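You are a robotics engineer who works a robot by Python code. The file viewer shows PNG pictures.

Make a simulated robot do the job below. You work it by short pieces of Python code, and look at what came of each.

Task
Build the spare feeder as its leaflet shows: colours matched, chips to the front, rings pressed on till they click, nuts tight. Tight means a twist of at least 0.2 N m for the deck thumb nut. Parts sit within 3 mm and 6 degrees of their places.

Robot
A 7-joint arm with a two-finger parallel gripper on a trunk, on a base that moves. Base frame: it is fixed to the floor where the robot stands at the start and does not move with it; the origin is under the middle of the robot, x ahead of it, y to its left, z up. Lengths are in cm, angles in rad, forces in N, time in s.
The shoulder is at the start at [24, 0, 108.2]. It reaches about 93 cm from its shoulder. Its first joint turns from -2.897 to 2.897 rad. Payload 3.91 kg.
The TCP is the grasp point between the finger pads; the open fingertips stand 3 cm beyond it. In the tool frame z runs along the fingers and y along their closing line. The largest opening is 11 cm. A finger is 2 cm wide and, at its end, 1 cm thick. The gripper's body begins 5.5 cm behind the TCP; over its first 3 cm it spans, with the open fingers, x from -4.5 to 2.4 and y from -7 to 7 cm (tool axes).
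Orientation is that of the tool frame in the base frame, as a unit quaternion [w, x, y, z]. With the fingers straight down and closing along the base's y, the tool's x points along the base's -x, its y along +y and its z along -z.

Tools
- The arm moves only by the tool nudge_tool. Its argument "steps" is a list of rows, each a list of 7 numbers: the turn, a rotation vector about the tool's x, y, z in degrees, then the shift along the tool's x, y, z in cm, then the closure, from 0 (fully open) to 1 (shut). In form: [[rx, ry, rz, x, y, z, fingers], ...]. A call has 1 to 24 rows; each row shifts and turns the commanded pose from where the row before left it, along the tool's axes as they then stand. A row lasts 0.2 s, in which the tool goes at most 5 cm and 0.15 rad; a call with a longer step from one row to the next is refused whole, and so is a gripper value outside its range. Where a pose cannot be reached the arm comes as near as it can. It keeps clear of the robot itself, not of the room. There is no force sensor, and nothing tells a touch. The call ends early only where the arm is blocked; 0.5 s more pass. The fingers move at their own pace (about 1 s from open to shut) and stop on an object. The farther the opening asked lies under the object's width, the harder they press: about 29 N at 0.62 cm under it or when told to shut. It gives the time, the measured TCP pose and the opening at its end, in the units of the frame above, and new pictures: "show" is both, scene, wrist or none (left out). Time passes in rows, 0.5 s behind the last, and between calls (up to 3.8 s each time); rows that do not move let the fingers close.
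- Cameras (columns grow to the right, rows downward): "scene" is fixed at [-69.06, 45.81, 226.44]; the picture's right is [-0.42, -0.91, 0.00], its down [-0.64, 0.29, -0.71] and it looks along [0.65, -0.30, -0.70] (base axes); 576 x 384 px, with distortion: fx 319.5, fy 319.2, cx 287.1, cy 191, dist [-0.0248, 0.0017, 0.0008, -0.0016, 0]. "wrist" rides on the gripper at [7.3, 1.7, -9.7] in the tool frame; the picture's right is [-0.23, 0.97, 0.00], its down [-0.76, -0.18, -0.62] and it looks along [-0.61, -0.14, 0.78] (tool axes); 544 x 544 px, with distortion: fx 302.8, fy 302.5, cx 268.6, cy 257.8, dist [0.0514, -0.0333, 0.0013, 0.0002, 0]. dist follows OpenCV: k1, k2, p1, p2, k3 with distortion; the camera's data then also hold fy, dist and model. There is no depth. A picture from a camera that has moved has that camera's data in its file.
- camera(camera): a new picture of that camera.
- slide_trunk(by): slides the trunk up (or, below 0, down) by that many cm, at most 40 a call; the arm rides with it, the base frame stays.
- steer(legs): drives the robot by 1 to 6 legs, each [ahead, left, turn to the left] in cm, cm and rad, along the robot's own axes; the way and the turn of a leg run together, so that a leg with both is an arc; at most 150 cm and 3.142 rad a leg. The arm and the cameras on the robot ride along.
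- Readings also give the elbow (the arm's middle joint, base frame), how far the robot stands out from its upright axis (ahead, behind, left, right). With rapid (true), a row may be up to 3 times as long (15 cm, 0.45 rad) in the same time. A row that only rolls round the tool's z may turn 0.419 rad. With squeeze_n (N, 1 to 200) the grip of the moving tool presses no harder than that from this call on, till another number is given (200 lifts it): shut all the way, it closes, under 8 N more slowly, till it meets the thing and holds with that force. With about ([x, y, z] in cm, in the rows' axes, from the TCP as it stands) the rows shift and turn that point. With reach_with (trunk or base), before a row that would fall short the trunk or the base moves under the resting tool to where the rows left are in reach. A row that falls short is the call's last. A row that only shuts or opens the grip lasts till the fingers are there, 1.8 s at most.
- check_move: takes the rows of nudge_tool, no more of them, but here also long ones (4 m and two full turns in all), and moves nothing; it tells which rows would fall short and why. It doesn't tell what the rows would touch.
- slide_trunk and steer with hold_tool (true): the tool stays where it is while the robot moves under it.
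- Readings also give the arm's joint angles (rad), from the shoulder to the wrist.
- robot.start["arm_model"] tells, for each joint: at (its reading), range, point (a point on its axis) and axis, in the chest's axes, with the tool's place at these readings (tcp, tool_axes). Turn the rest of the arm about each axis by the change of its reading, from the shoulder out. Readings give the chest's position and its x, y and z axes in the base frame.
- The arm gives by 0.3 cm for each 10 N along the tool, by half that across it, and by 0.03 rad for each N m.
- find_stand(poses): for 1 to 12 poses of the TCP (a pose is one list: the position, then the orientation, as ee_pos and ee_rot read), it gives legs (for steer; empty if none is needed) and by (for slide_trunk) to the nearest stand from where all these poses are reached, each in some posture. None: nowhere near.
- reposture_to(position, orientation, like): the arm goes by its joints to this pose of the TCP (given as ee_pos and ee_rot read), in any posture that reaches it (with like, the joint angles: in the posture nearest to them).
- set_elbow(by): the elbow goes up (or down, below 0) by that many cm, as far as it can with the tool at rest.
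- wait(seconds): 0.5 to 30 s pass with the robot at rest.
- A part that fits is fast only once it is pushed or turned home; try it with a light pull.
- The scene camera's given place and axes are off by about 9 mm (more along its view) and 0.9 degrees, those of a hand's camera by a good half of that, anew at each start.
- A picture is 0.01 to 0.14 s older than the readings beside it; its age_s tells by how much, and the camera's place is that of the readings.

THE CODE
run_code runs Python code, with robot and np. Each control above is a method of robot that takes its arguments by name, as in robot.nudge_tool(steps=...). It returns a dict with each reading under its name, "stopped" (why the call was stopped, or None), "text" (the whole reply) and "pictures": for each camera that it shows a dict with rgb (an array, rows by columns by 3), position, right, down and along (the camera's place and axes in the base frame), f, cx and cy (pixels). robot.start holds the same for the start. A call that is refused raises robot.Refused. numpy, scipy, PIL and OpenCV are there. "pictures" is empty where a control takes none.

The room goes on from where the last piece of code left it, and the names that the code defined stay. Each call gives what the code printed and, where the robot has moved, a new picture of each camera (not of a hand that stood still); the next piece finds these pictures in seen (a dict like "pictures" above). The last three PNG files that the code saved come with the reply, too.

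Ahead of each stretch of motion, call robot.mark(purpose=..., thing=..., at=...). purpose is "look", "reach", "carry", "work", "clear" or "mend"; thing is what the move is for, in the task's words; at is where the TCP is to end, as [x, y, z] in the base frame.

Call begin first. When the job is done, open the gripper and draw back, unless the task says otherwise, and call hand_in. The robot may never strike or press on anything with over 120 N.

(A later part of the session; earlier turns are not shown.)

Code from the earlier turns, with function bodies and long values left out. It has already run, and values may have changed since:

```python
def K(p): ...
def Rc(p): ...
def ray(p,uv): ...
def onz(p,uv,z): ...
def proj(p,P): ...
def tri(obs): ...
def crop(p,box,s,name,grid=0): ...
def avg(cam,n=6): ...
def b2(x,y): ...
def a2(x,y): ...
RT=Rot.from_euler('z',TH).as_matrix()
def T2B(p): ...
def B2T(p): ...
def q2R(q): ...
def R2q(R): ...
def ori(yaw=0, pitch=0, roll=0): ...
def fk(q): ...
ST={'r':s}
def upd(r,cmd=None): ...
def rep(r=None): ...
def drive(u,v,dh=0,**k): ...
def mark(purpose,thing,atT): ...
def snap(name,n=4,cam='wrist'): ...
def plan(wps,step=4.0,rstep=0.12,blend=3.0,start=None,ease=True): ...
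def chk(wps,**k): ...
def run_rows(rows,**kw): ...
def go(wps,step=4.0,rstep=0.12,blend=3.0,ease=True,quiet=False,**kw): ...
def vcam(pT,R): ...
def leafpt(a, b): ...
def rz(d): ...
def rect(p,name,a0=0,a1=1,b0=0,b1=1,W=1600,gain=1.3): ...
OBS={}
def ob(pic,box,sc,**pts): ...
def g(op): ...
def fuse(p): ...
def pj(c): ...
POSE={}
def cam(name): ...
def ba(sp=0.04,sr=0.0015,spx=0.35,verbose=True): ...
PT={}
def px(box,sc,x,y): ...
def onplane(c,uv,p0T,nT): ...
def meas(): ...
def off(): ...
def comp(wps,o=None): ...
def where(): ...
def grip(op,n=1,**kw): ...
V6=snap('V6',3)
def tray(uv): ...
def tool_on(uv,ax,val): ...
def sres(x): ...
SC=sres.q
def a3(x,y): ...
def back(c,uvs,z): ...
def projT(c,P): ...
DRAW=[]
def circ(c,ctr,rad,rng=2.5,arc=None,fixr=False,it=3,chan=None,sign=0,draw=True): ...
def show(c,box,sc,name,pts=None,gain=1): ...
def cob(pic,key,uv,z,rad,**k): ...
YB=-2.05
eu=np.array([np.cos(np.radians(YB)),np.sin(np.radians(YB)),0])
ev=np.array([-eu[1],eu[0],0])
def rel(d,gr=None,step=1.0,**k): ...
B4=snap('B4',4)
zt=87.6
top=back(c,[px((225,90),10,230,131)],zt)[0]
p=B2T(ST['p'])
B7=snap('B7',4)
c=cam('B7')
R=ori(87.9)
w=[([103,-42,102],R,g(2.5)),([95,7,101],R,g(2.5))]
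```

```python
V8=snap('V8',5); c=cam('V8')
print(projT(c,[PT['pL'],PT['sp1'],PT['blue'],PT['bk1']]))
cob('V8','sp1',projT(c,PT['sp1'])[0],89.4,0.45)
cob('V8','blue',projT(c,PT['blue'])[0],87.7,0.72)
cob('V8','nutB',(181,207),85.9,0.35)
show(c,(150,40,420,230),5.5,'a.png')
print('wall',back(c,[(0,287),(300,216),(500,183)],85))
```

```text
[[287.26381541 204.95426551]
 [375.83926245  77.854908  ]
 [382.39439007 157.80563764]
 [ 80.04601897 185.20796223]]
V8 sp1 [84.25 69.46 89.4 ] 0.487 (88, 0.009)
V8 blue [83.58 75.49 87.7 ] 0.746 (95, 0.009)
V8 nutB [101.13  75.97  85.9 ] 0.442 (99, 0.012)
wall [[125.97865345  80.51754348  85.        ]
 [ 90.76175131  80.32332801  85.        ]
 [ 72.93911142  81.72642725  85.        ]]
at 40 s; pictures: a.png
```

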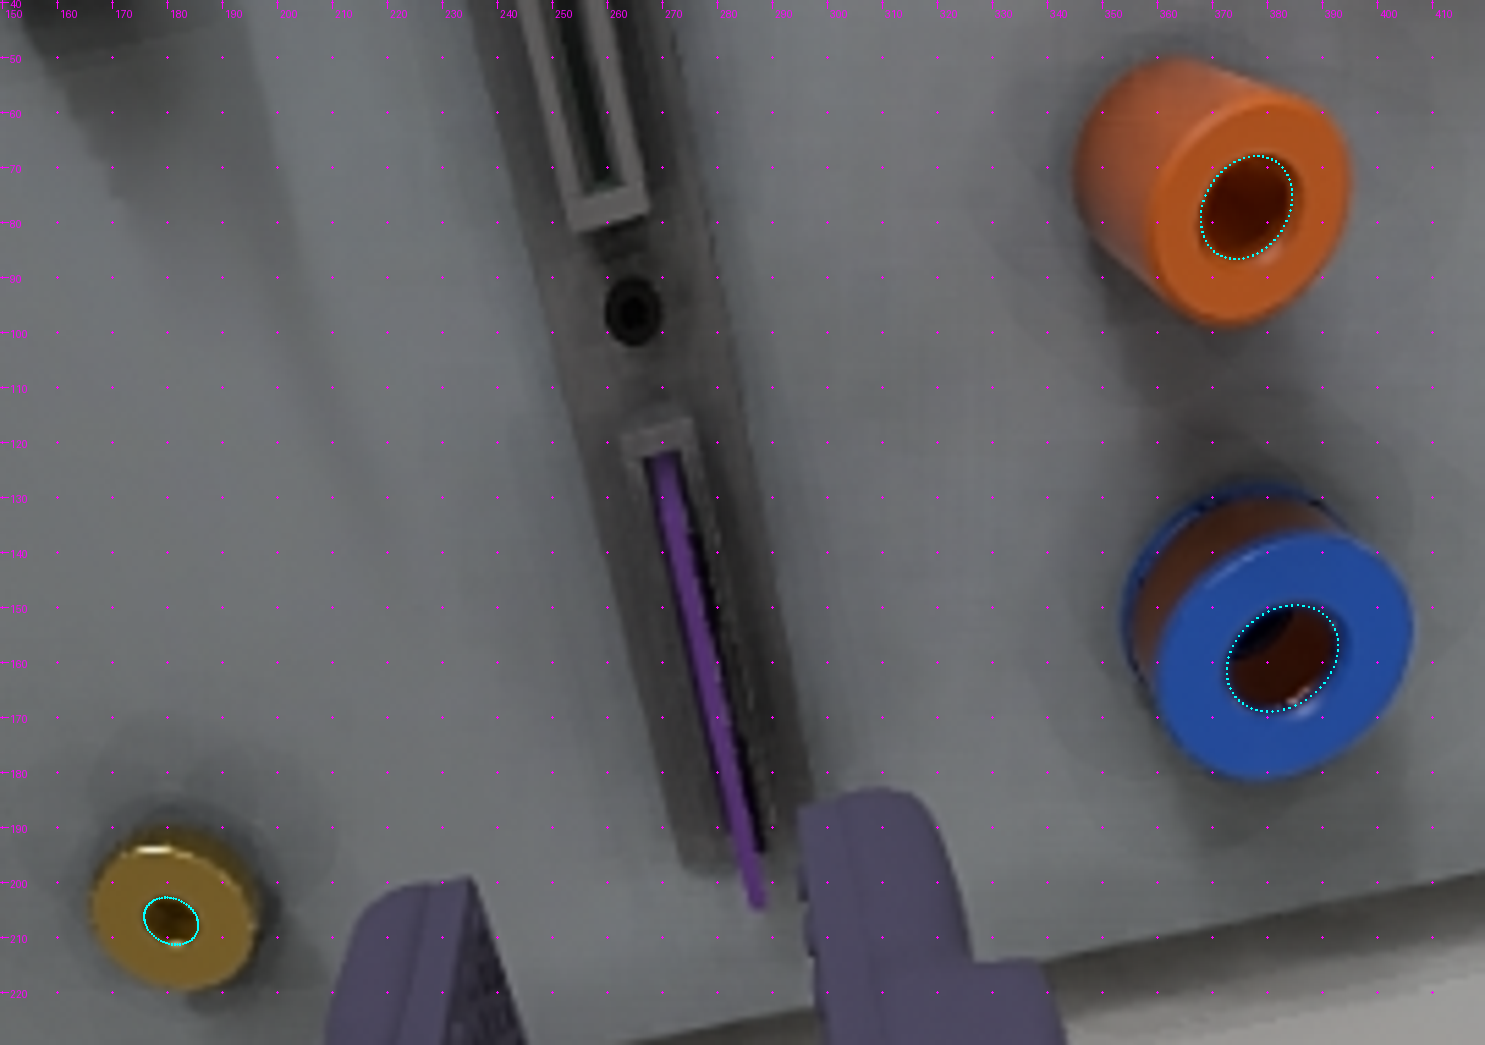

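```python
ob('V8',(150,40),5.5,pL=(759,910))
cp_=PT['pL']-2.8*ev; print(cp_)
R=ori(87.95)
r=go(comp([([cp_[0],cp_[1],94.5],R,g(2)),([cp_[0],cp_[1],91.42],R,g(2),1.2)]),step=3)
where()
V9=snap('V9',3)
crop(V9,(200,100,340,330),4,'a.png',10)
```

```text
[91.27931986 73.84863093 89.00754524]
t 41.5 tcpT [91.26 73.74 91.35] ypr [ 8.779e+01 -9.000e-02 -6.000e-02] open 2.03 stop None
   q [-1.588, 1.632, 1.543, 1.55, 1.508, 1.6, 1.649] elbowT [ 55.5  68.9 110.6] baseT [28.4 33.3] 0.002 chest z 108.28
   err T [-0.01 -0.14 -0.06] rot [-0.1  -0.03 -0.19]
   fused [91.26 73.79 91.28] [ 8.775e+01 -9.000e-02 -7.000e-02]
at 42 s; pictures: scene, wrist, a.png
```

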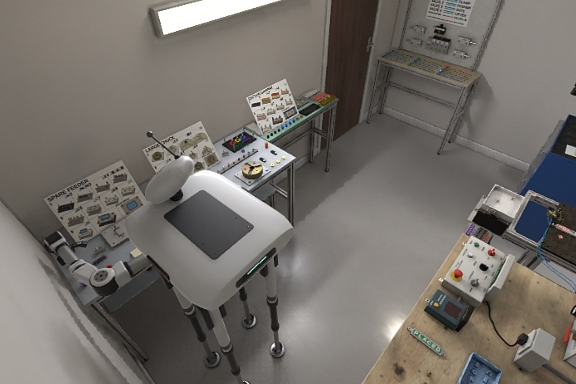

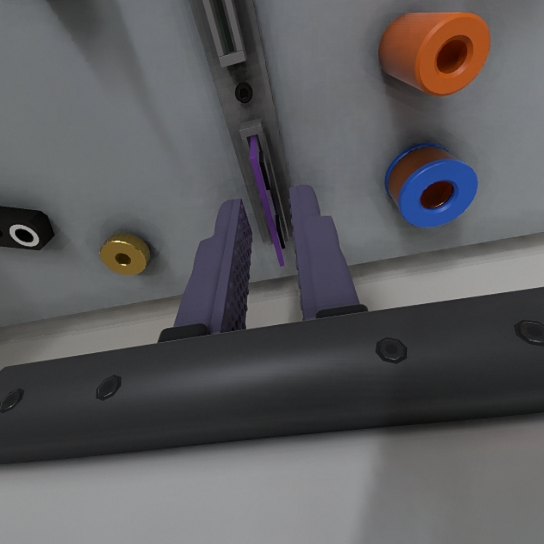

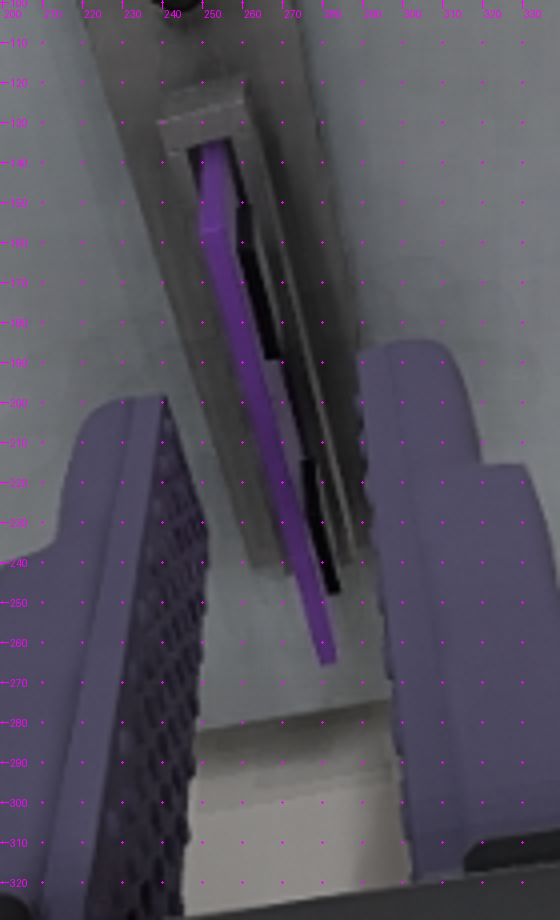

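```python
grip(0)
mark('carry','purple card',[107.15,-56.1,92.6])
p=B2T(ST['p']); R=ST['R']
r=go([(p+[0,0,3],R,1,1.5),(p+[0,0,8],R,1,3.5),([93,58,102],R,1),([94,10,102],R,1)],step=4.8,blend=5)
V10=snap('V10',3)
crop(V10,(225,90,295,220),8,'a.png',10)
print(r['opening'])
if r['opening']>0.08:
    r=drive(32,-32)
```

```text
grip 0.34 t 42.3
t 46.4 tcpT [ 93.82  10.02 102.09] ypr [ 8.77e+01 -1.60e-01  3.00e-02] open 0.3 stop None
   q [-0.463, 1.934, 1.47, 1.834, 1.194, 1.569, 0.222] elbowT [ 84.2  45.1 121.6] baseT [28.4 33.3] 0.002 chest z 108.18
   err T [-0.18  0.02  0.09] rot [-0.17  0.07 -0.29]
0.3
t 52.0 tcpT [ 97.5  -55.01 101.94] ypr [ 8.77e+01 -1.60e-01  3.00e-02] open 0.3 stop None
   q [-0.463, 1.934, 1.47, 1.834, 1.194, 1.569, 0.222] elbowT [ 87.8 -20.3 121.1] baseT [ 32.3 -32.1] -0.001 chest z 108.08
at 52 s; pictures: scene, wrist, a.png
```

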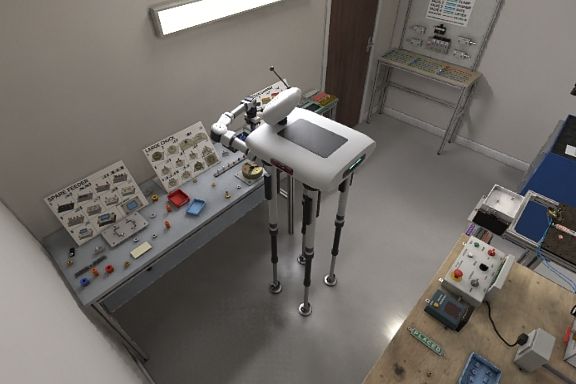

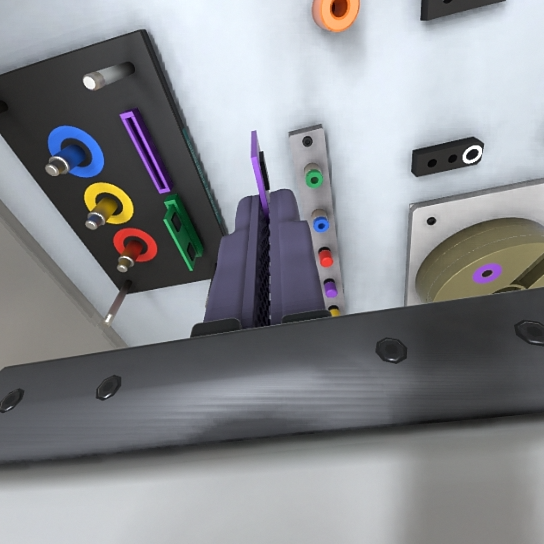

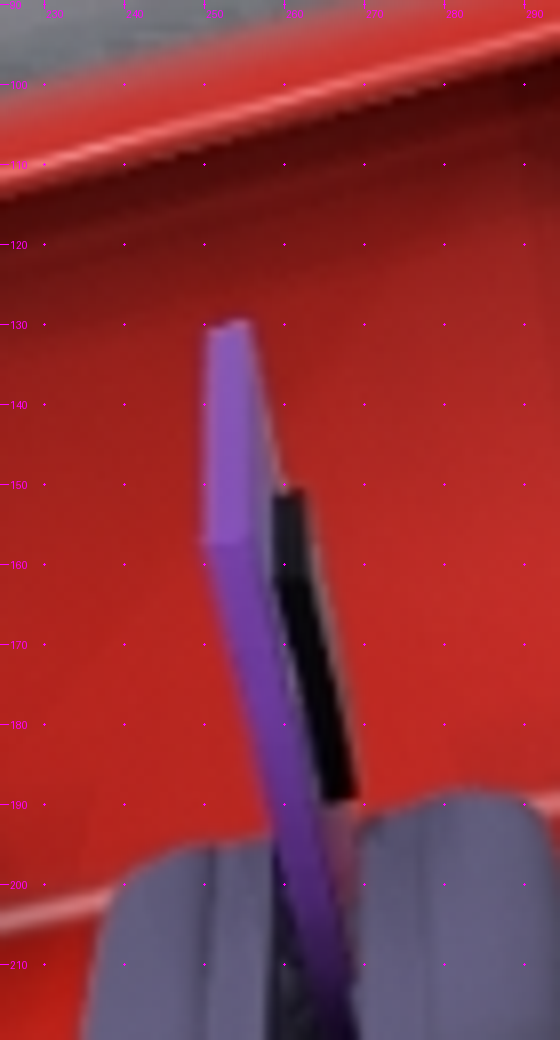

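```python
B8=snap('B8',6)
crop(B8,(235,120,290,230),12,'a.png',10)
crop(V6,(235,120,290,230),12,'b.png',10)
print(tool_on(px((200,100),4,213,231),2,2.29))
for x in (2.8,2.86,2.9): print(x,tool_on(px((225,90),8,226,543),0,x),tool_on(px((225,90),8,230,324),0,x))
```

```text
[ 2.87333221e+00 -2.63126967e-03  2.29000000e+00]
2.8 [ 2.8        -0.03035798  2.4878827 ] [ 2.8        -0.16026185  6.2713401 ]
2.86 [ 2.86      -0.0072097  2.3147361] [ 2.86       -0.13523775  6.04356016]
2.9 [2.9        0.00822249 2.19930504] [ 2.9        -0.11855502  5.89170687]
at 52 s; pictures: a.png, b.png
```

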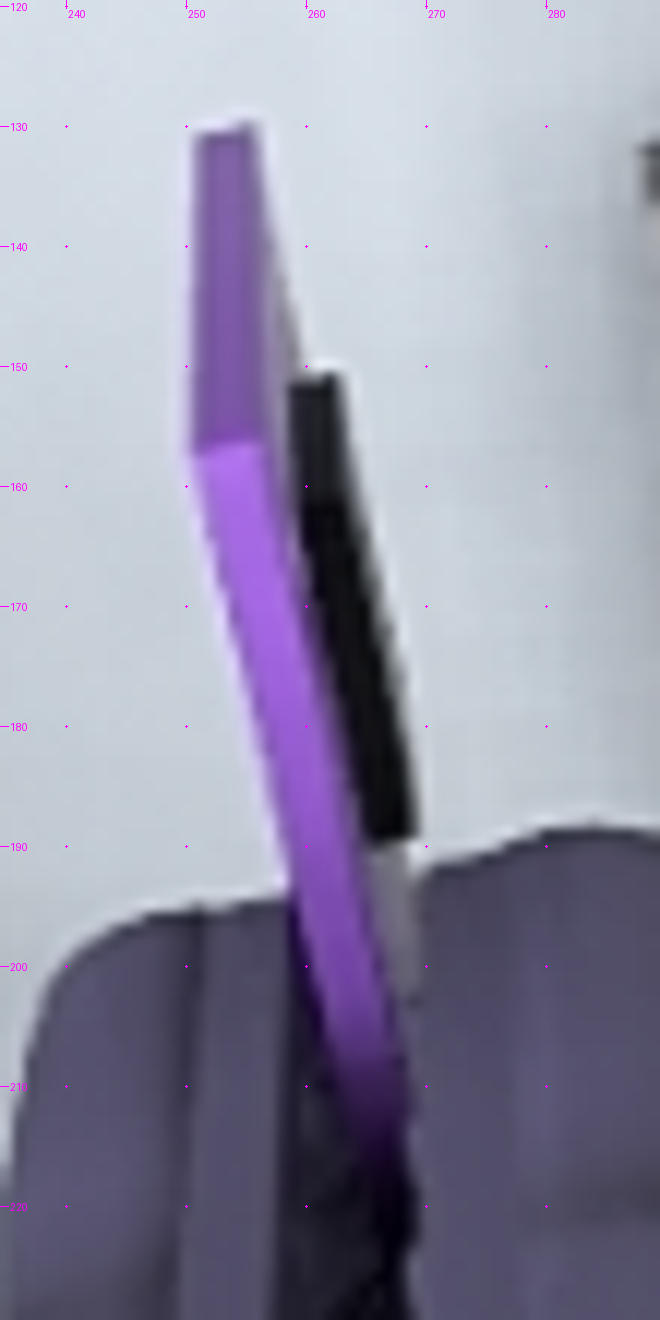

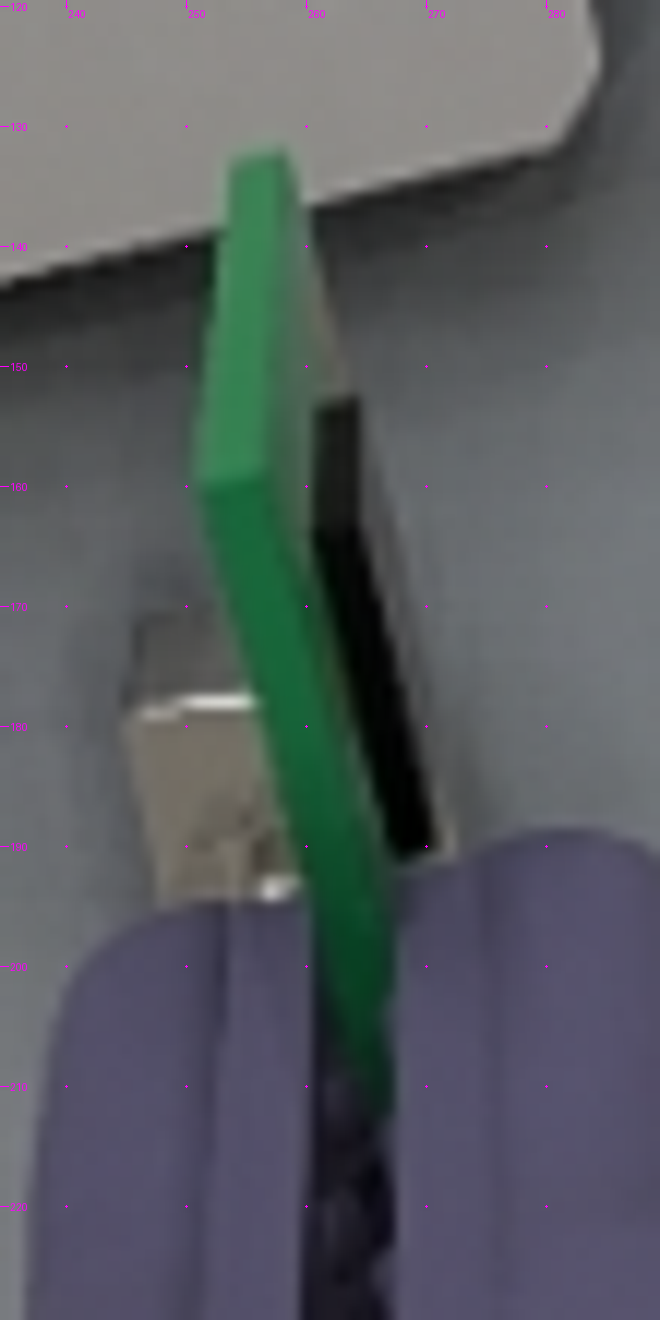

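```python
c=cam('B8')
for k in ['prY','prR']: cob('B8',k,projT(c,PT[k])[0],86.5,2.1)
for k in ['capB','capG']: cob('B8',k,projT(c,PT[k])[0],88.3,.69)
cob('B8','prB',projT(c,[113.12,-57.6,86.5])[0],86.5,2.1)
DRAW.clear(); ba(verbose=False)
for k in ['prB','prY','prR','ps3','ps4','gs1','gs2']: print(k,np.round(PT[k],2))
a=back(cam('B1'),[px((160,65),10,160,187),px((160,65),10,470,1003)],87.63); pc=a.mean(0); print(a,pc,(PT['ps3']+PT['ps4'])/2-3.19*ev)
def frame(x,z):
    z=np.array(z,float);z/=np.linalg.norm(z);x=np.array(x,float);x-=z*(x@z);x/=np.linalg.norm(x);return np.c_[x,np.cross(z,x),z]
Cc=frame([1,.018,0],[0,-.036,1]); R=ori(90+YB)@Cc.T
bt=np.array([0.06,-0.18,5.9])
pc=(PT['ps3']+PT['ps4'])/2-3.19*ev
t=np.r_[pc[:2],88.05]-RT.T@R@bt; print(t)
r=go(comp([(t+[-1,0,4],R,1),(t,R,1,1.5)]),step=3.5)
where()
B9=snap('B9',6)
crop(B9,(225,90,295,200),10,'a.png',10)
```

```text
B8 prY [113.3  -52.73  86.5 ] 2.098 (108, 0.009)
B8 prR [113.47 -47.94  86.5 ] 2.098 (106, 0.009)
B8 capB [ 95.02 -46.52  88.3 ] 0.683 (99, 0.01)
B8 capG [ 94.86 -51.    88.3 ] 0.695 (89, 0.011)
B8 prB [113.14 -57.52  86.5 ] 2.094 (106, 0.007)
he [-0.386 -0.21   0.29 ] [ 0.03  0.14 -0.08] sd [0.048 0.031 0.104] [0.12 0.1  0.07] fing [-0.048  0.128 -0.033] rms 0.40601291737861944
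prB [113.04 -57.55  86.67]
prY [113.23 -52.78  86.64]
prR [113.4  -48.02  86.64]
ps3 [106.75 -52.97  87.79]
ps4 [107.77 -52.96  87.67]
gs1 [107.8  -52.17  87.68]
gs2 [106.81 -52.14  87.66]
[[107.16288535 -58.94640026  87.63      ]
 [107.31423347 -53.29779885  87.63      ]] [107.23855941 -56.12209956  87.63      ] [107.14867813 -56.15074079  87.73056377]
[107.18211954 -56.09132637  93.95265632]
t 53.7 tcpT [107.13 -56.19  93.96] ypr [88.78  0.1   2.13] open 0.3 stop None
   q [-0.318, 1.789, 1.644, 1.503, 1.314, 1.532, 0.424] elbowT [ 90.5 -24.5 115.8] baseT [ 32.3 -32.1] -0.001 chest z 108.08
   err T [-0.02 -0.09  0.03] rot [ 0.1   0.03 -0.14]
   fused [107.16 -56.23  93.9 ] [8.875e+01 5.000e-02 2.110e+00]
at 54 s; pictures: scene, wrist, a.png
```

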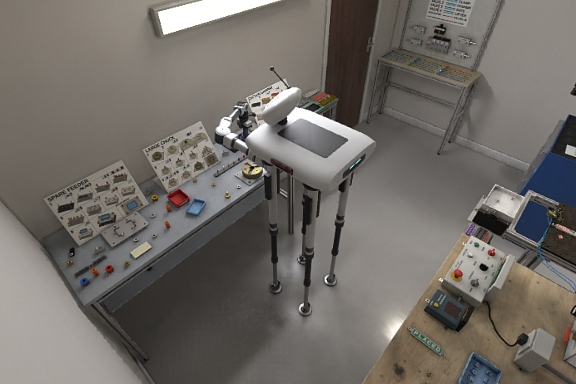

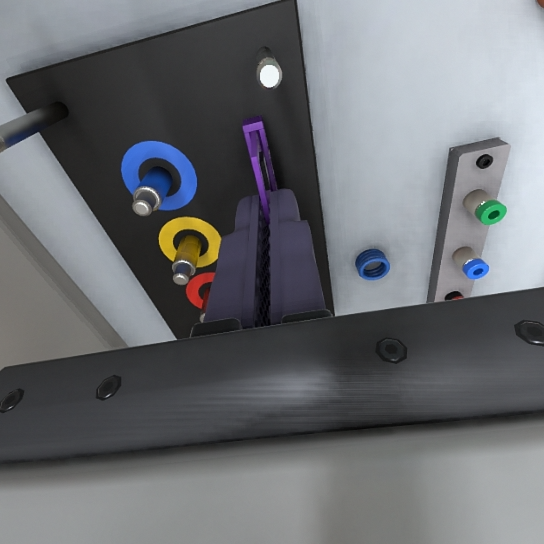

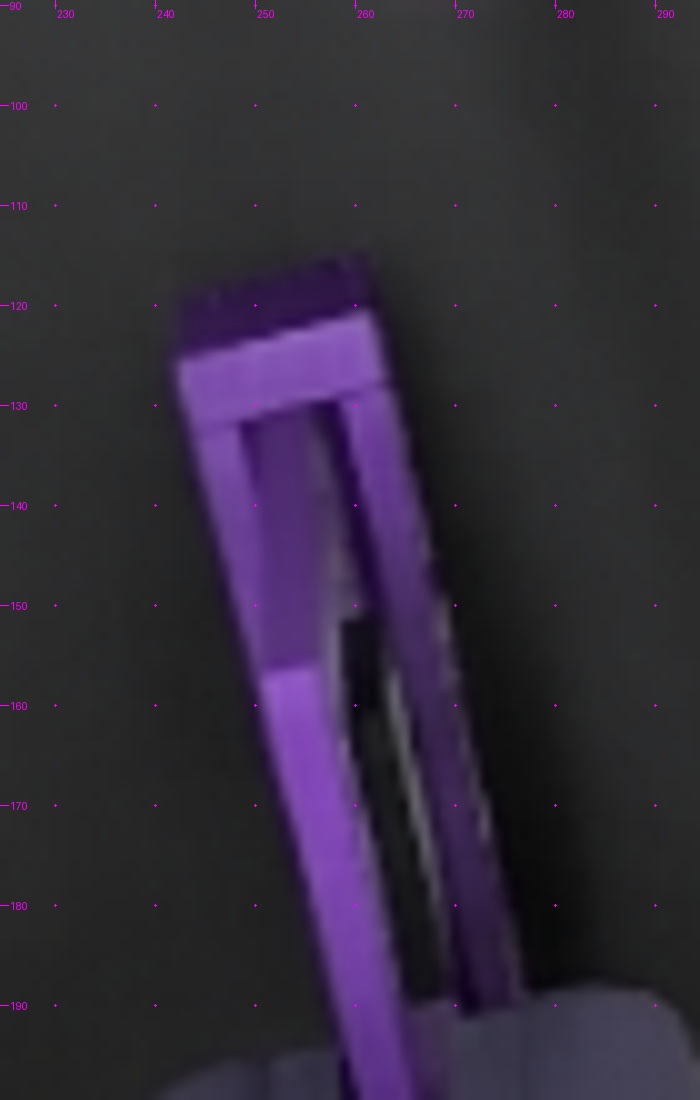

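```python
print(tool_on(px((225,90),10,289,411),2,6.27))
mark('work','purple card',[107.17,-56.08,92.6])
p=B2T(ST['p']); R=ST['R']
r=go([(p+[0,.15,0],R,1,.15),(p+[0,.15,-0.4],R,1,.2),(p+[0,.15,-1.9],R,1,.4)],blend=0,ease=False)
where()
B10=snap('B10',4)
crop(B10,(225,90,295,200),10,'a.png',10)
```

```text
[ 2.77057498 -0.16037665  6.27      ]
t 55.3 tcpT [107.23 -55.96  92.18] ypr [8.878e+01 7.000e-02 1.970e+00] open 0.3 stop None
   q [-0.323, 1.77, 1.662, 1.515, 1.335, 1.508, 0.419] elbowT [ 90.7 -24.  114.9] baseT [ 32.3 -32.1] -0.001 chest z 108.1
   err T [ 0.08 -0.01  0.15] rot [ 0.06 -0.13 -0.14]
   fused [107.23 -55.96  92.23] [88.82  0.11  1.97]
at 55 s; pictures: scene, wrist, a.png
```

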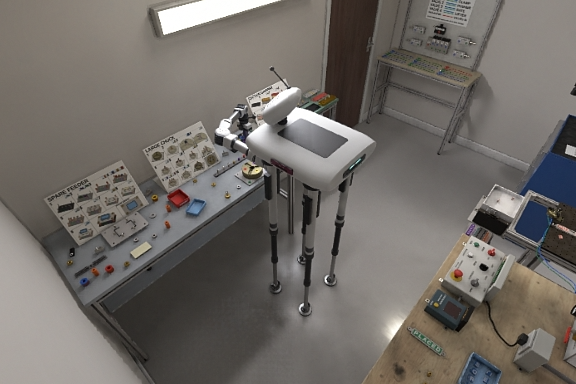

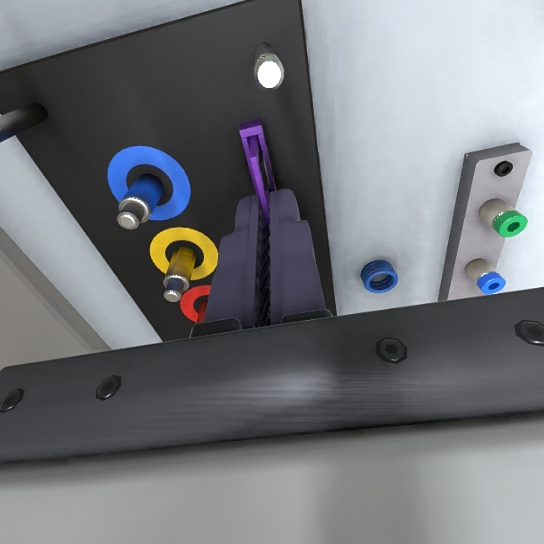

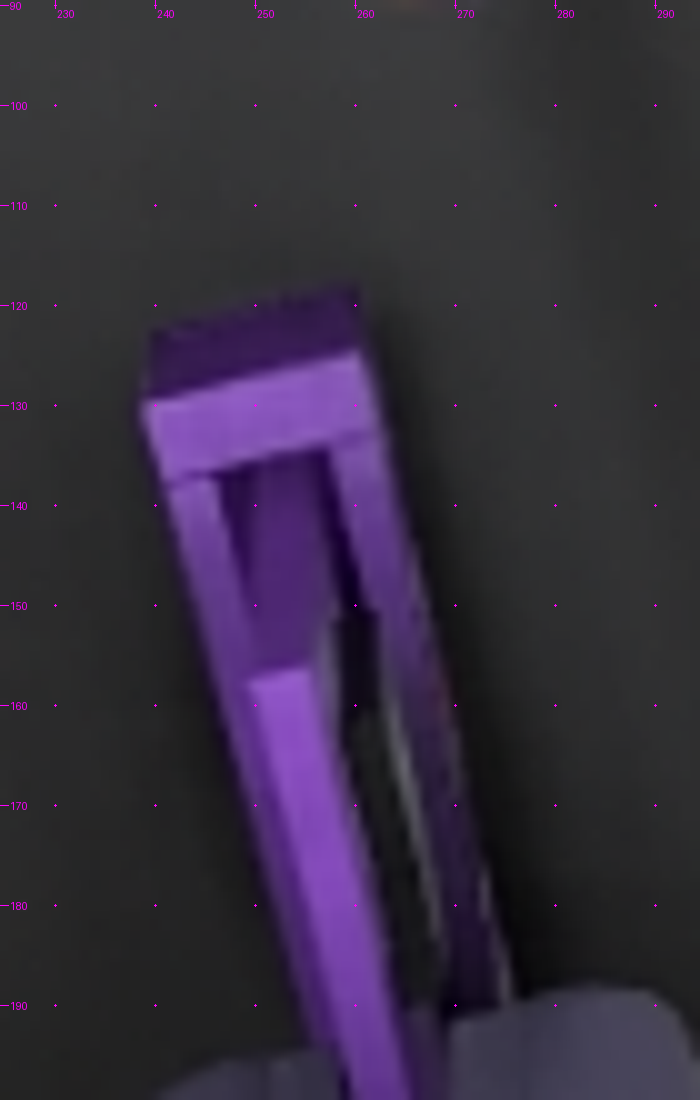

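```python
r=rel([0,0,-0.5],step=0.3); where()
B11=snap('B11',4)
crop(B11,(225,90,295,200),10,'a.png',10)
for n in ['B9','B10','B11']:
    c=cam(n)
    cob(n,'prB',projT(c,PT['prB'])[0],86.6,2.09)
    for k in ['capB','capG']: cob(n,k,projT(c,PT[k])[0],88.3,.69)
DRAW.clear(); ba(verbose=False)
for n in ['B4','B9','B10','B11']: print(n,np.round(B2T(POSE[n][0]),2))
```

```text
t 56.0 tcpT [107.21 -55.96  92.17] ypr [88.78  0.19  1.78] open 0.3 stop None
   q [-0.323, 1.768, 1.663, 1.515, 1.339, 1.506, 0.419] elbowT [ 91.  -24.4 114.8] baseT [ 32.3 -32.1] -0.001 chest z 108.14
   err T [ 0.06 -0.01  0.64] rot [ 0.19 -0.32 -0.15]
   fused [107.21 -55.96  92.23] [88.82  0.19  1.81]
B9 prB [113.03 -57.6   86.6 ] 2.078 (111, 0.006)
B9 capB [ 95.01 -46.6   88.3 ] 0.693 (112, 0.009)
B9 capG [ 94.85 -51.07  88.3 ] 0.694 (108, 0.007)
B10 prB [113.09 -57.6   86.6 ] 2.072 (105, 0.005)
B10 capB [ 95.17 -46.59  88.3 ] 0.735 (62, 0.016)
B10 capG [ 94.98 -51.1   88.3 ] 0.69 (111, 0.008)
B11 prB [113.09 -57.59  86.6 ] 2.073 (107, 0.005)
B11 capB [ 95.13 -46.59  88.3 ] 0.701 (92, 0.014)
B11 capG [ 94.98 -51.07  88.3 ] 0.692 (111, 0.007)
he [-0.382 -0.211  0.297] [ 0.01  0.15 -0.09] sd [0.047 0.031 0.104] [0.11 0.1  0.07] fing [-0.047  0.128 -0.028] rms 0.4280629548717869
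B4 [107.43 -49.    92.56]
B9 [107.2  -56.21  93.9 ]
B10 [107.19 -55.96  92.27]
B11 [107.18 -55.96  92.25]
at 56 s; pictures: scene, wrist, a.png
```

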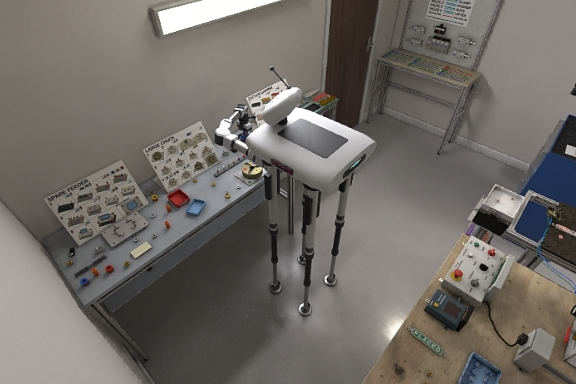

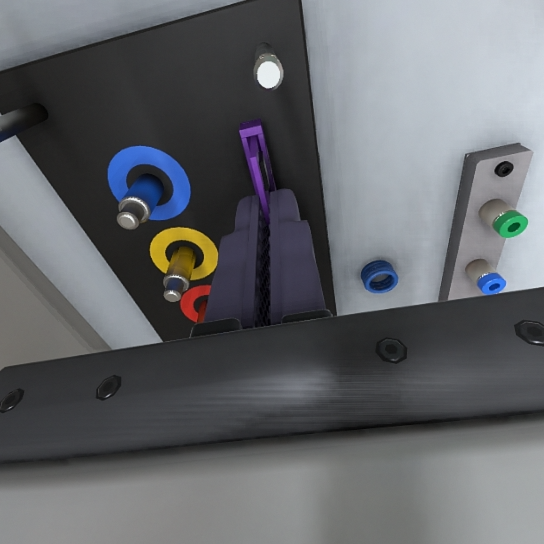

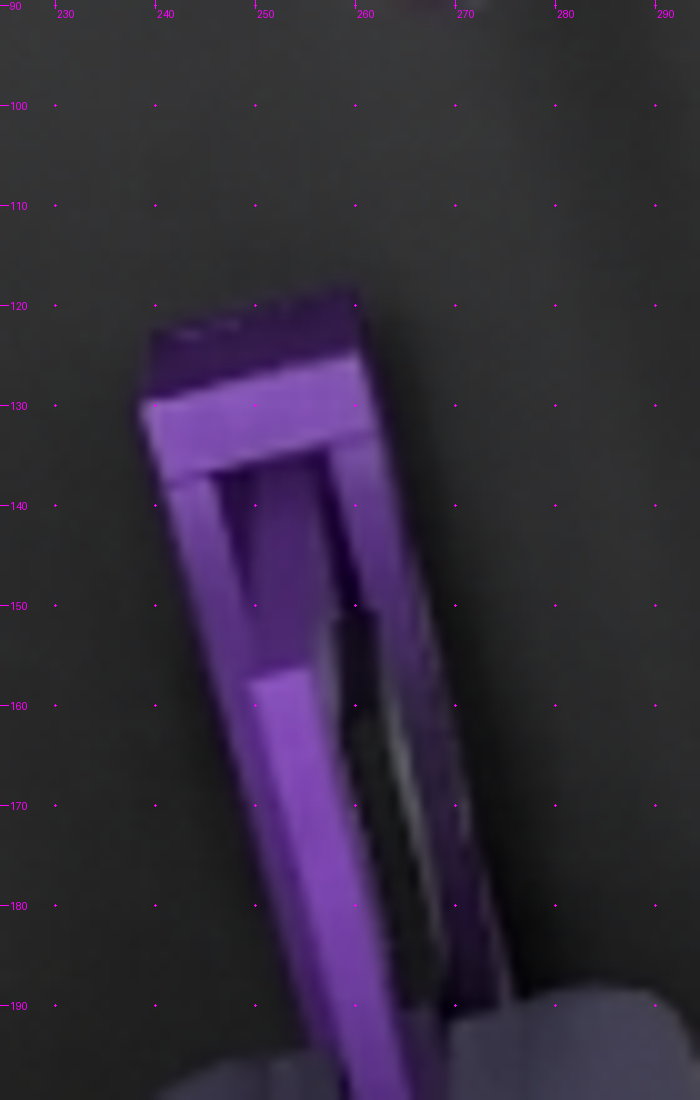

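```python
mark('clear','purple card',[107.1,-56,98])
p=B2T(ST['p']); R=ST['R']
rows,_=plan([(p+[0,0,.5],R,1)]); run_rows(rows+[[0,0,0,0,0,0,g(2.5)]])
c=cam('B8'); print(back(c,[(340,9)],89.35))
mark('reach','orange spacer',[91.3,-61,90.5])
r=go([(p+[0,0,6.5],R,g(2.5),3.5),([92,-60,99],ori(YB),g(5))],rstep=.14)
C1=snap('C1',6)
crop(C1,(0,0,544,340),2.7,'a.png',20)
```

```text
[[ 91.78457485 -61.07584723  89.35      ]]
t 60.3 tcpT [ 91.99 -60.06  98.99] ypr [-2.28  0.16  0.2 ] open 5.03 stop None
   q [-0.326, 1.785, 1.419, 1.929, 1.316, 1.637, 1.555] elbowT [ 90.6 -24.1 116.4] baseT [ 32.3 -32.1] -0.001 chest z 108.1
   err T [-0.01 -0.06 -0.01] rot [ 0.2  -0.16 -0.23]
at 60 s; pictures: scene, wrist, a.png
```

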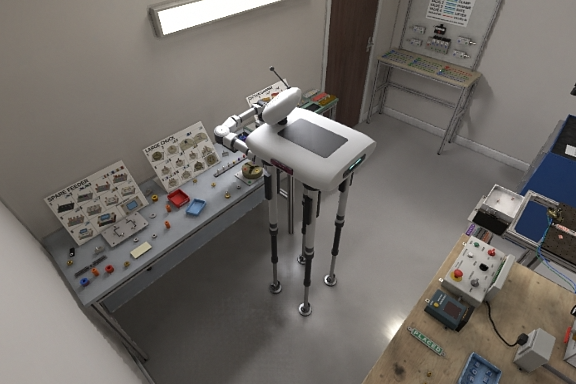

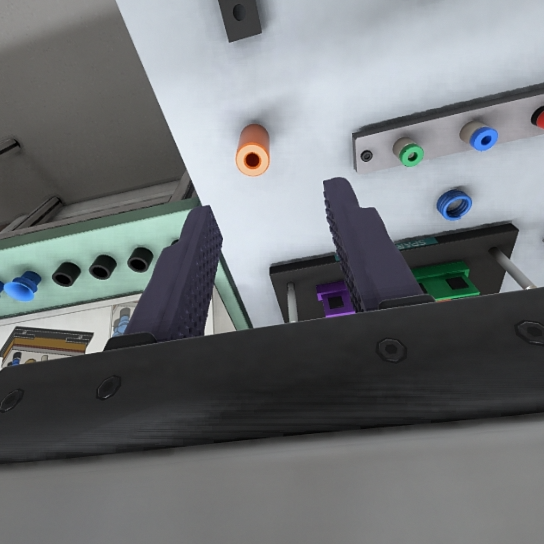

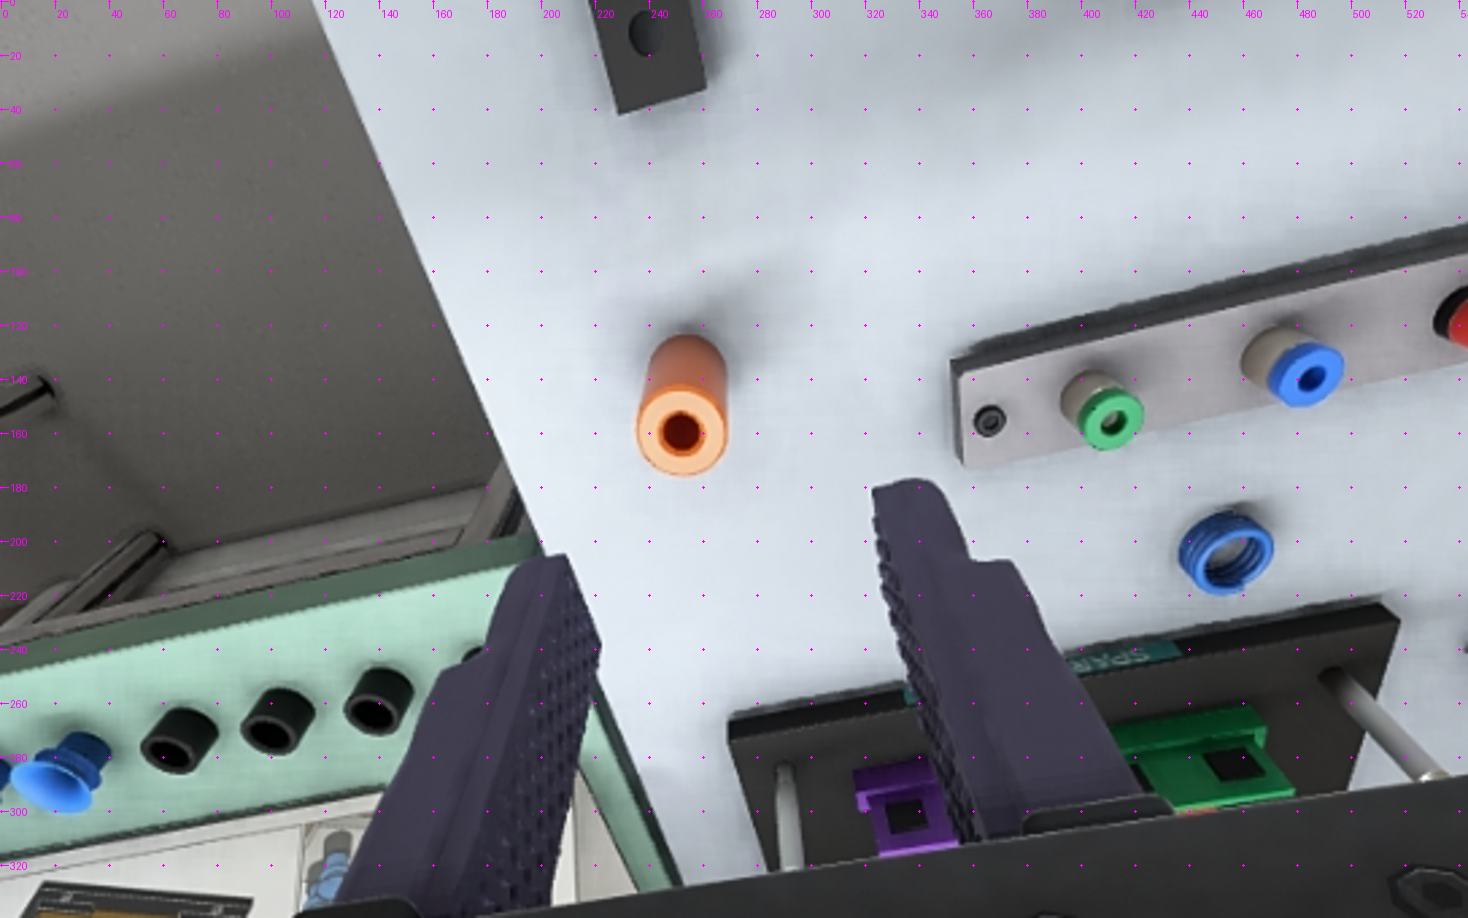

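```python
c=cam('C1')
for k in ['capB','capG']: cob('C1',k,projT(c,PT[k])[0],88.3,.69)
cob('C1','sp4',(252,159.5),89.35,1.05)
ob('B9',(0,0),1,)
show(c,(170,110,330,340),5,'a.png')
ba(verbose=False); c=cam('C1')
X,e=tri([(c,(198,207)),(SC,a3(835,322))]); print('green corner',B2T(X),e)
for z in (86,87,88): print(z,back(c,[(198,207),(221,262),(237,329),(215,283),(0,318),(140,293)],z).round(1).tolist(),B2T(onz(SC,a3(752,240),z)).round(1))
crop(B9,(0,0,320,220),4.5,'b.png',10)
crop(B8,(0,20,240,340),4,'c.png',10)
```

```text
C1 capB [ 95.06 -46.45  88.3 ] 0.695 (104, 0.009)
C1 capG [ 94.92 -50.94  88.3 ] 0.697 (98, 0.014)
C1 sp4 [ 91.94 -61.22  89.35] 1.045 (90, 0.012)
he [-0.396 -0.209  0.313] [ 0.02  0.12 -0.09] sd [0.043 0.031 0.101] [0.11 0.1  0.07] fing [-0.049  0.122 -0.03 ] rms 0.43478490506898954
green corner [ 96.00951003 -68.24171202  84.37264719] [array([-5.2, -3.1]), array([-0.7, -0. ])]
86 [[95.7, -67.3, 86.0], [101.7, -67.6, 86.0], [111.7, -69.4, 86.0], [104.2, -69.1, 86.0], [102.7, -93.7, 86.0], [103.4, -77.1, 86.0]] [104.  -69.9  86. ]
87 [[95.2, -66.9, 87.0], [101.0, -67.2, 87.0], [110.5, -68.9, 87.0], [103.3, -68.7, 87.0], [102.0, -92.1, 87.0], [102.6, -76.3, 87.0]] [102.9 -68.9  87. ]
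88 [[94.7, -66.5, 88.0], [100.3, -66.7, 88.0], [109.4, -68.4, 88.0], [102.5, -68.2, 88.0], [101.2, -90.5, 88.0], [101.8, -75.4, 88.0]] [101.9 -67.9  88. ]
at 60 s; pictures: a.png, b.png, c.png
```

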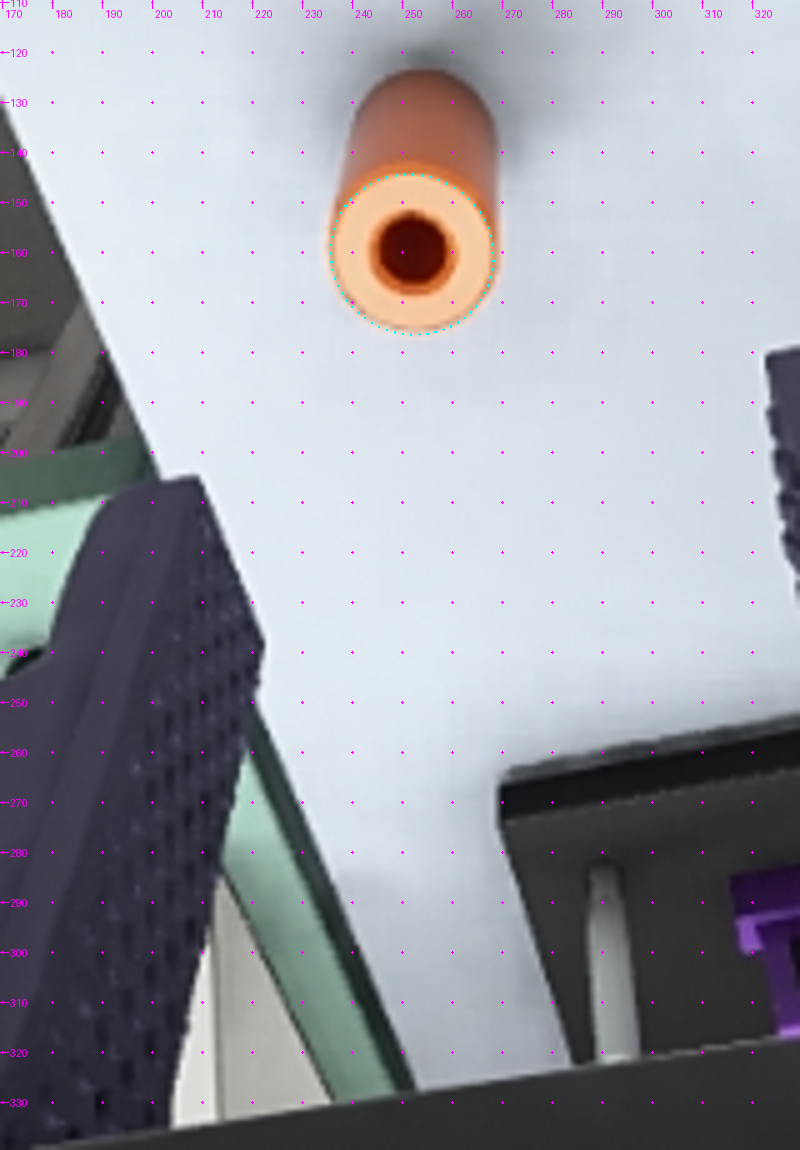

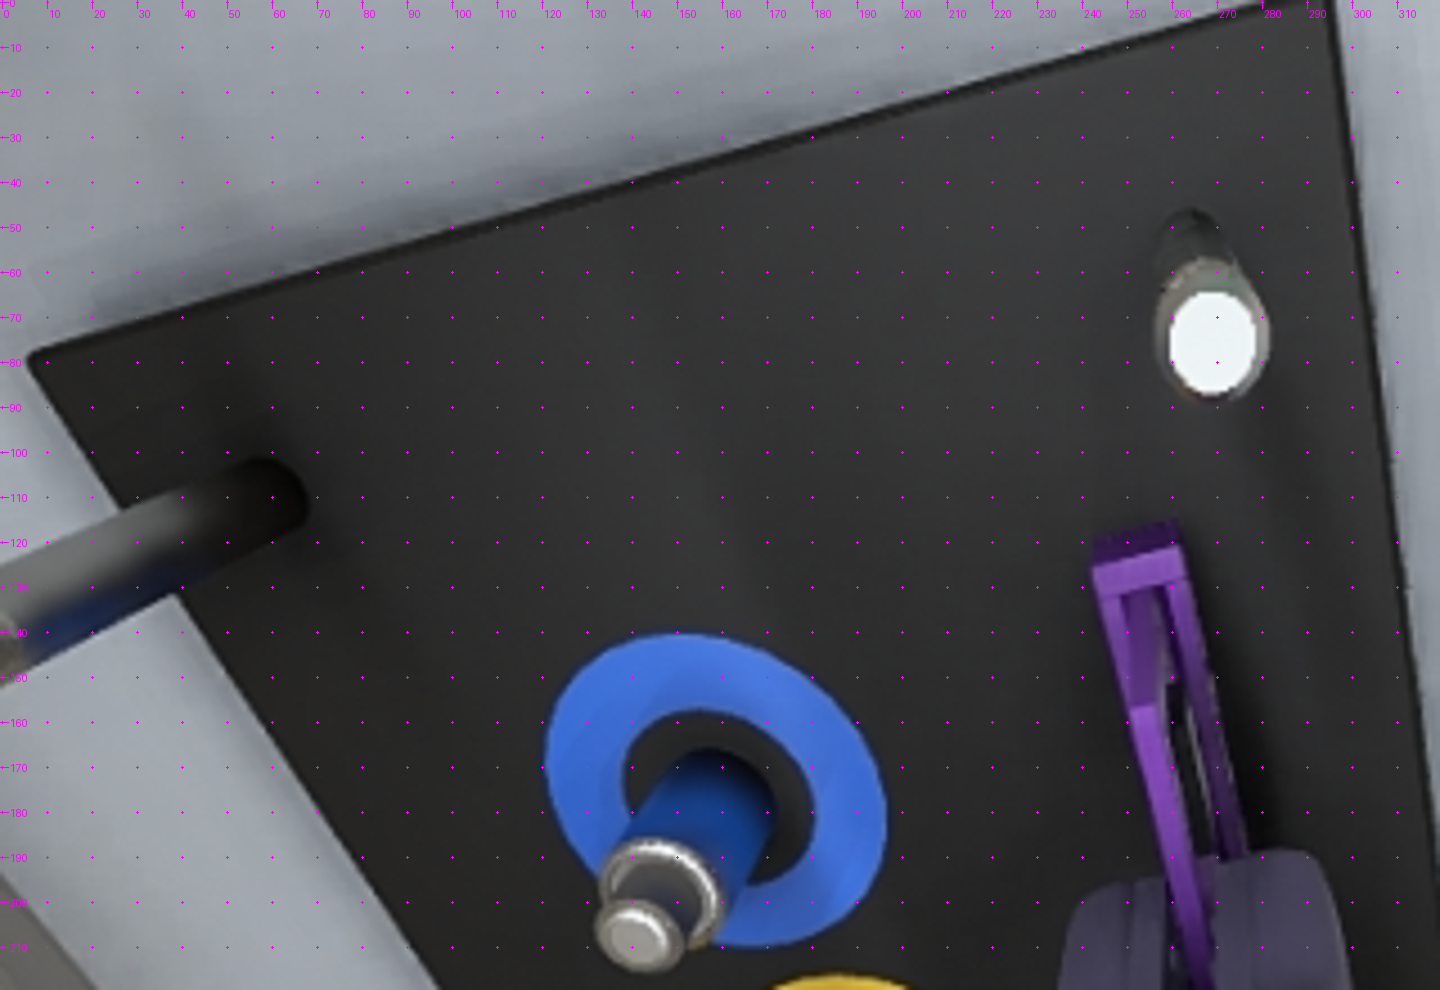

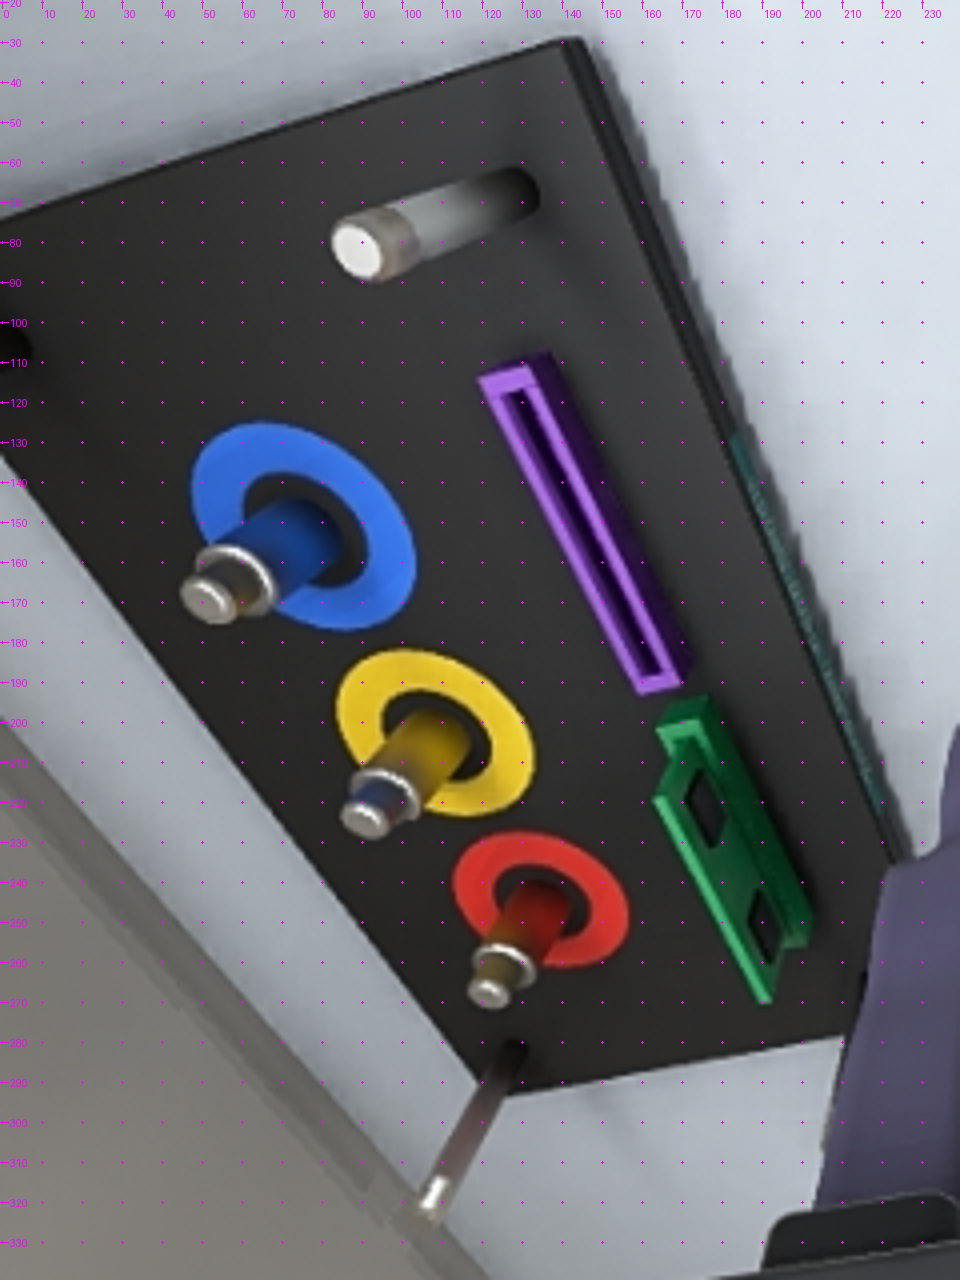

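```python
OBS['poFR']={}
ob('B1',(0,0),4.2,poFR=(638,124)); ob('B8',(0,20),4,poFR=(357,250)); ob('B9',(0,0),4.5,poFR=(1212,343))
X,e=tri([(cam(n),uv) for n,uv in OBS['poFR'].items()]); X=B2T(X); print(X,e)
for n in ['B1','B8','B9','B10']:
    cob(n,'poFR',projT(cam(n),X)[0],X[2],0.31,sign=-1,rng=1.5)
DRAW.clear()
ob('B8',(0,20),4,pinB=(205,599),pinY=(364,816),pinR=(488,991)); ob('B9',(0,0),4.5,pinB=(632,937))
ob('B7',(0,0),3.5,pinB=(370,86),pinY=(532,450),pinR=(651,706),poBL=(563,981))
ob('B2',(0,0),4.2,pinB=(300,82),pinY=(552,594),pinR=(730,937),poBL=(613,1303))
ob('B1',(0,0),4.2,pinB=(389,588),pinY=(547,855),pinR=(667,1059),poBL=(587,1314))
ba(verbose=False)
for k in ['poFR','poBL','pinB','pinY','pinR','prB','prY','prR']: print(k,np.round(PT[k],2),[np.round(projT(cam(n),PT[k])[0]-uv,1).tolist() for n,uv in OBS[k].items()])
POST={'FR':PT['poFR'].copy()}
POST['FL']=POST['FR']+18.46*ev; POST['BR']=POST['FR']+10.44*eu; POST['BL']=POST['FL']+10.44*eu
print(POST)
for n,box,sc,f in [('B2',(100,220,220,340),8,'a.png'),('C1',(440,220,544,310),10,'b.png'),('B9',(0,80,110,180),10,'c.png')]:
    c=cam(n); pts=[]
    for P in POST.values():
        for z in (86.6,P[2]):
            pts+=list(projT(c,[[P[0]+.4*np.cos(t),P[1]+.4*np.sin(t),z] for t in np.linspace(0,6.28,40)]))
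    DRAW.append((None,np.array(pts))); show(c,box,sc,f,gain=1.4)
```

```text
[105.77744409 -61.6750172   92.60809922] [array([ 0. , -0.1]), array([0. , 0.1]), array([-0. , -0.1])]
B1 poFR [105.78 -61.66  92.61] 0.309 (120, 0.005)
B8 poFR [105.79 -61.66  92.61] 0.304 (120, 0.004)
B9 poFR [105.77 -61.67  92.61] 0.296 (120, 0.003)
B10 poFR [105.78 -61.68  92.61] 0.299 (120, 0.002)
he [-0.407 -0.211  0.318] [ 0.05  0.12 -0.09] sd [0.042 0.03  0.101] [0.11 0.1  0.07] fing [-0.05   0.119 -0.028] rms 0.46180382713390933
poFR [105.77 -61.66  92.63] [[0.1, -0.0], [-0.1, -0.2], [-0.1, 0.0], [0.0, 0.1]]
poBL [116.88 -43.68  92.32] [[0.1, 0.1], [-0.0, -0.2], [-0.1, 0.2]]
pinB [113.15 -57.56  90.06] [[0.3, 0.1], [0.2, -0.1], [-0.1, -0.2], [-0.3, 0.1], [0.1, 0.1]]
pinY [113.49 -52.71  89.78] [[0.1, 0.2], [-0.1, 0.1], [0.3, -0.1], [-0.3, -0.2]]
pinR [113.57 -47.91  89.87] [[0.1, 0.1], [-0.0, 0.2], [-0.1, -0.7], [0.1, 0.4]]
prB [113.06 -57.56  86.6 ] [[0.3, -0.2], [0.0, -0.1], [-0.1, 0.2], [-0.1, -0.0], [0.0, 0.1]]
prY [113.3  -52.76  86.52] [[-0.0, -0.1], [-0.1, 0.1], [0.1, 0.1], [0.1, -0.1], [0.1, -0.0], [-0.2, -0.0]]
prR [113.48 -47.97  86.5 ] [[-0.0, -0.0], [-0.0, 0.2], [0.1, 0.0], [-0.0, -0.1], [0.1, -0.0], [-0.1, -0.0]]
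{'FR': array([105.77149747, -61.66177526,  92.63231733]), 'FL': array([106.43184151, -43.21358983,  92.63231733]), 'BR': array([116.20481578, -62.03523094,  92.63231733]), 'BL': array([116.86515981, -43.5870455 ,  92.63231733])}
at 60 s; pictures: a.png, b.png, c.png
```

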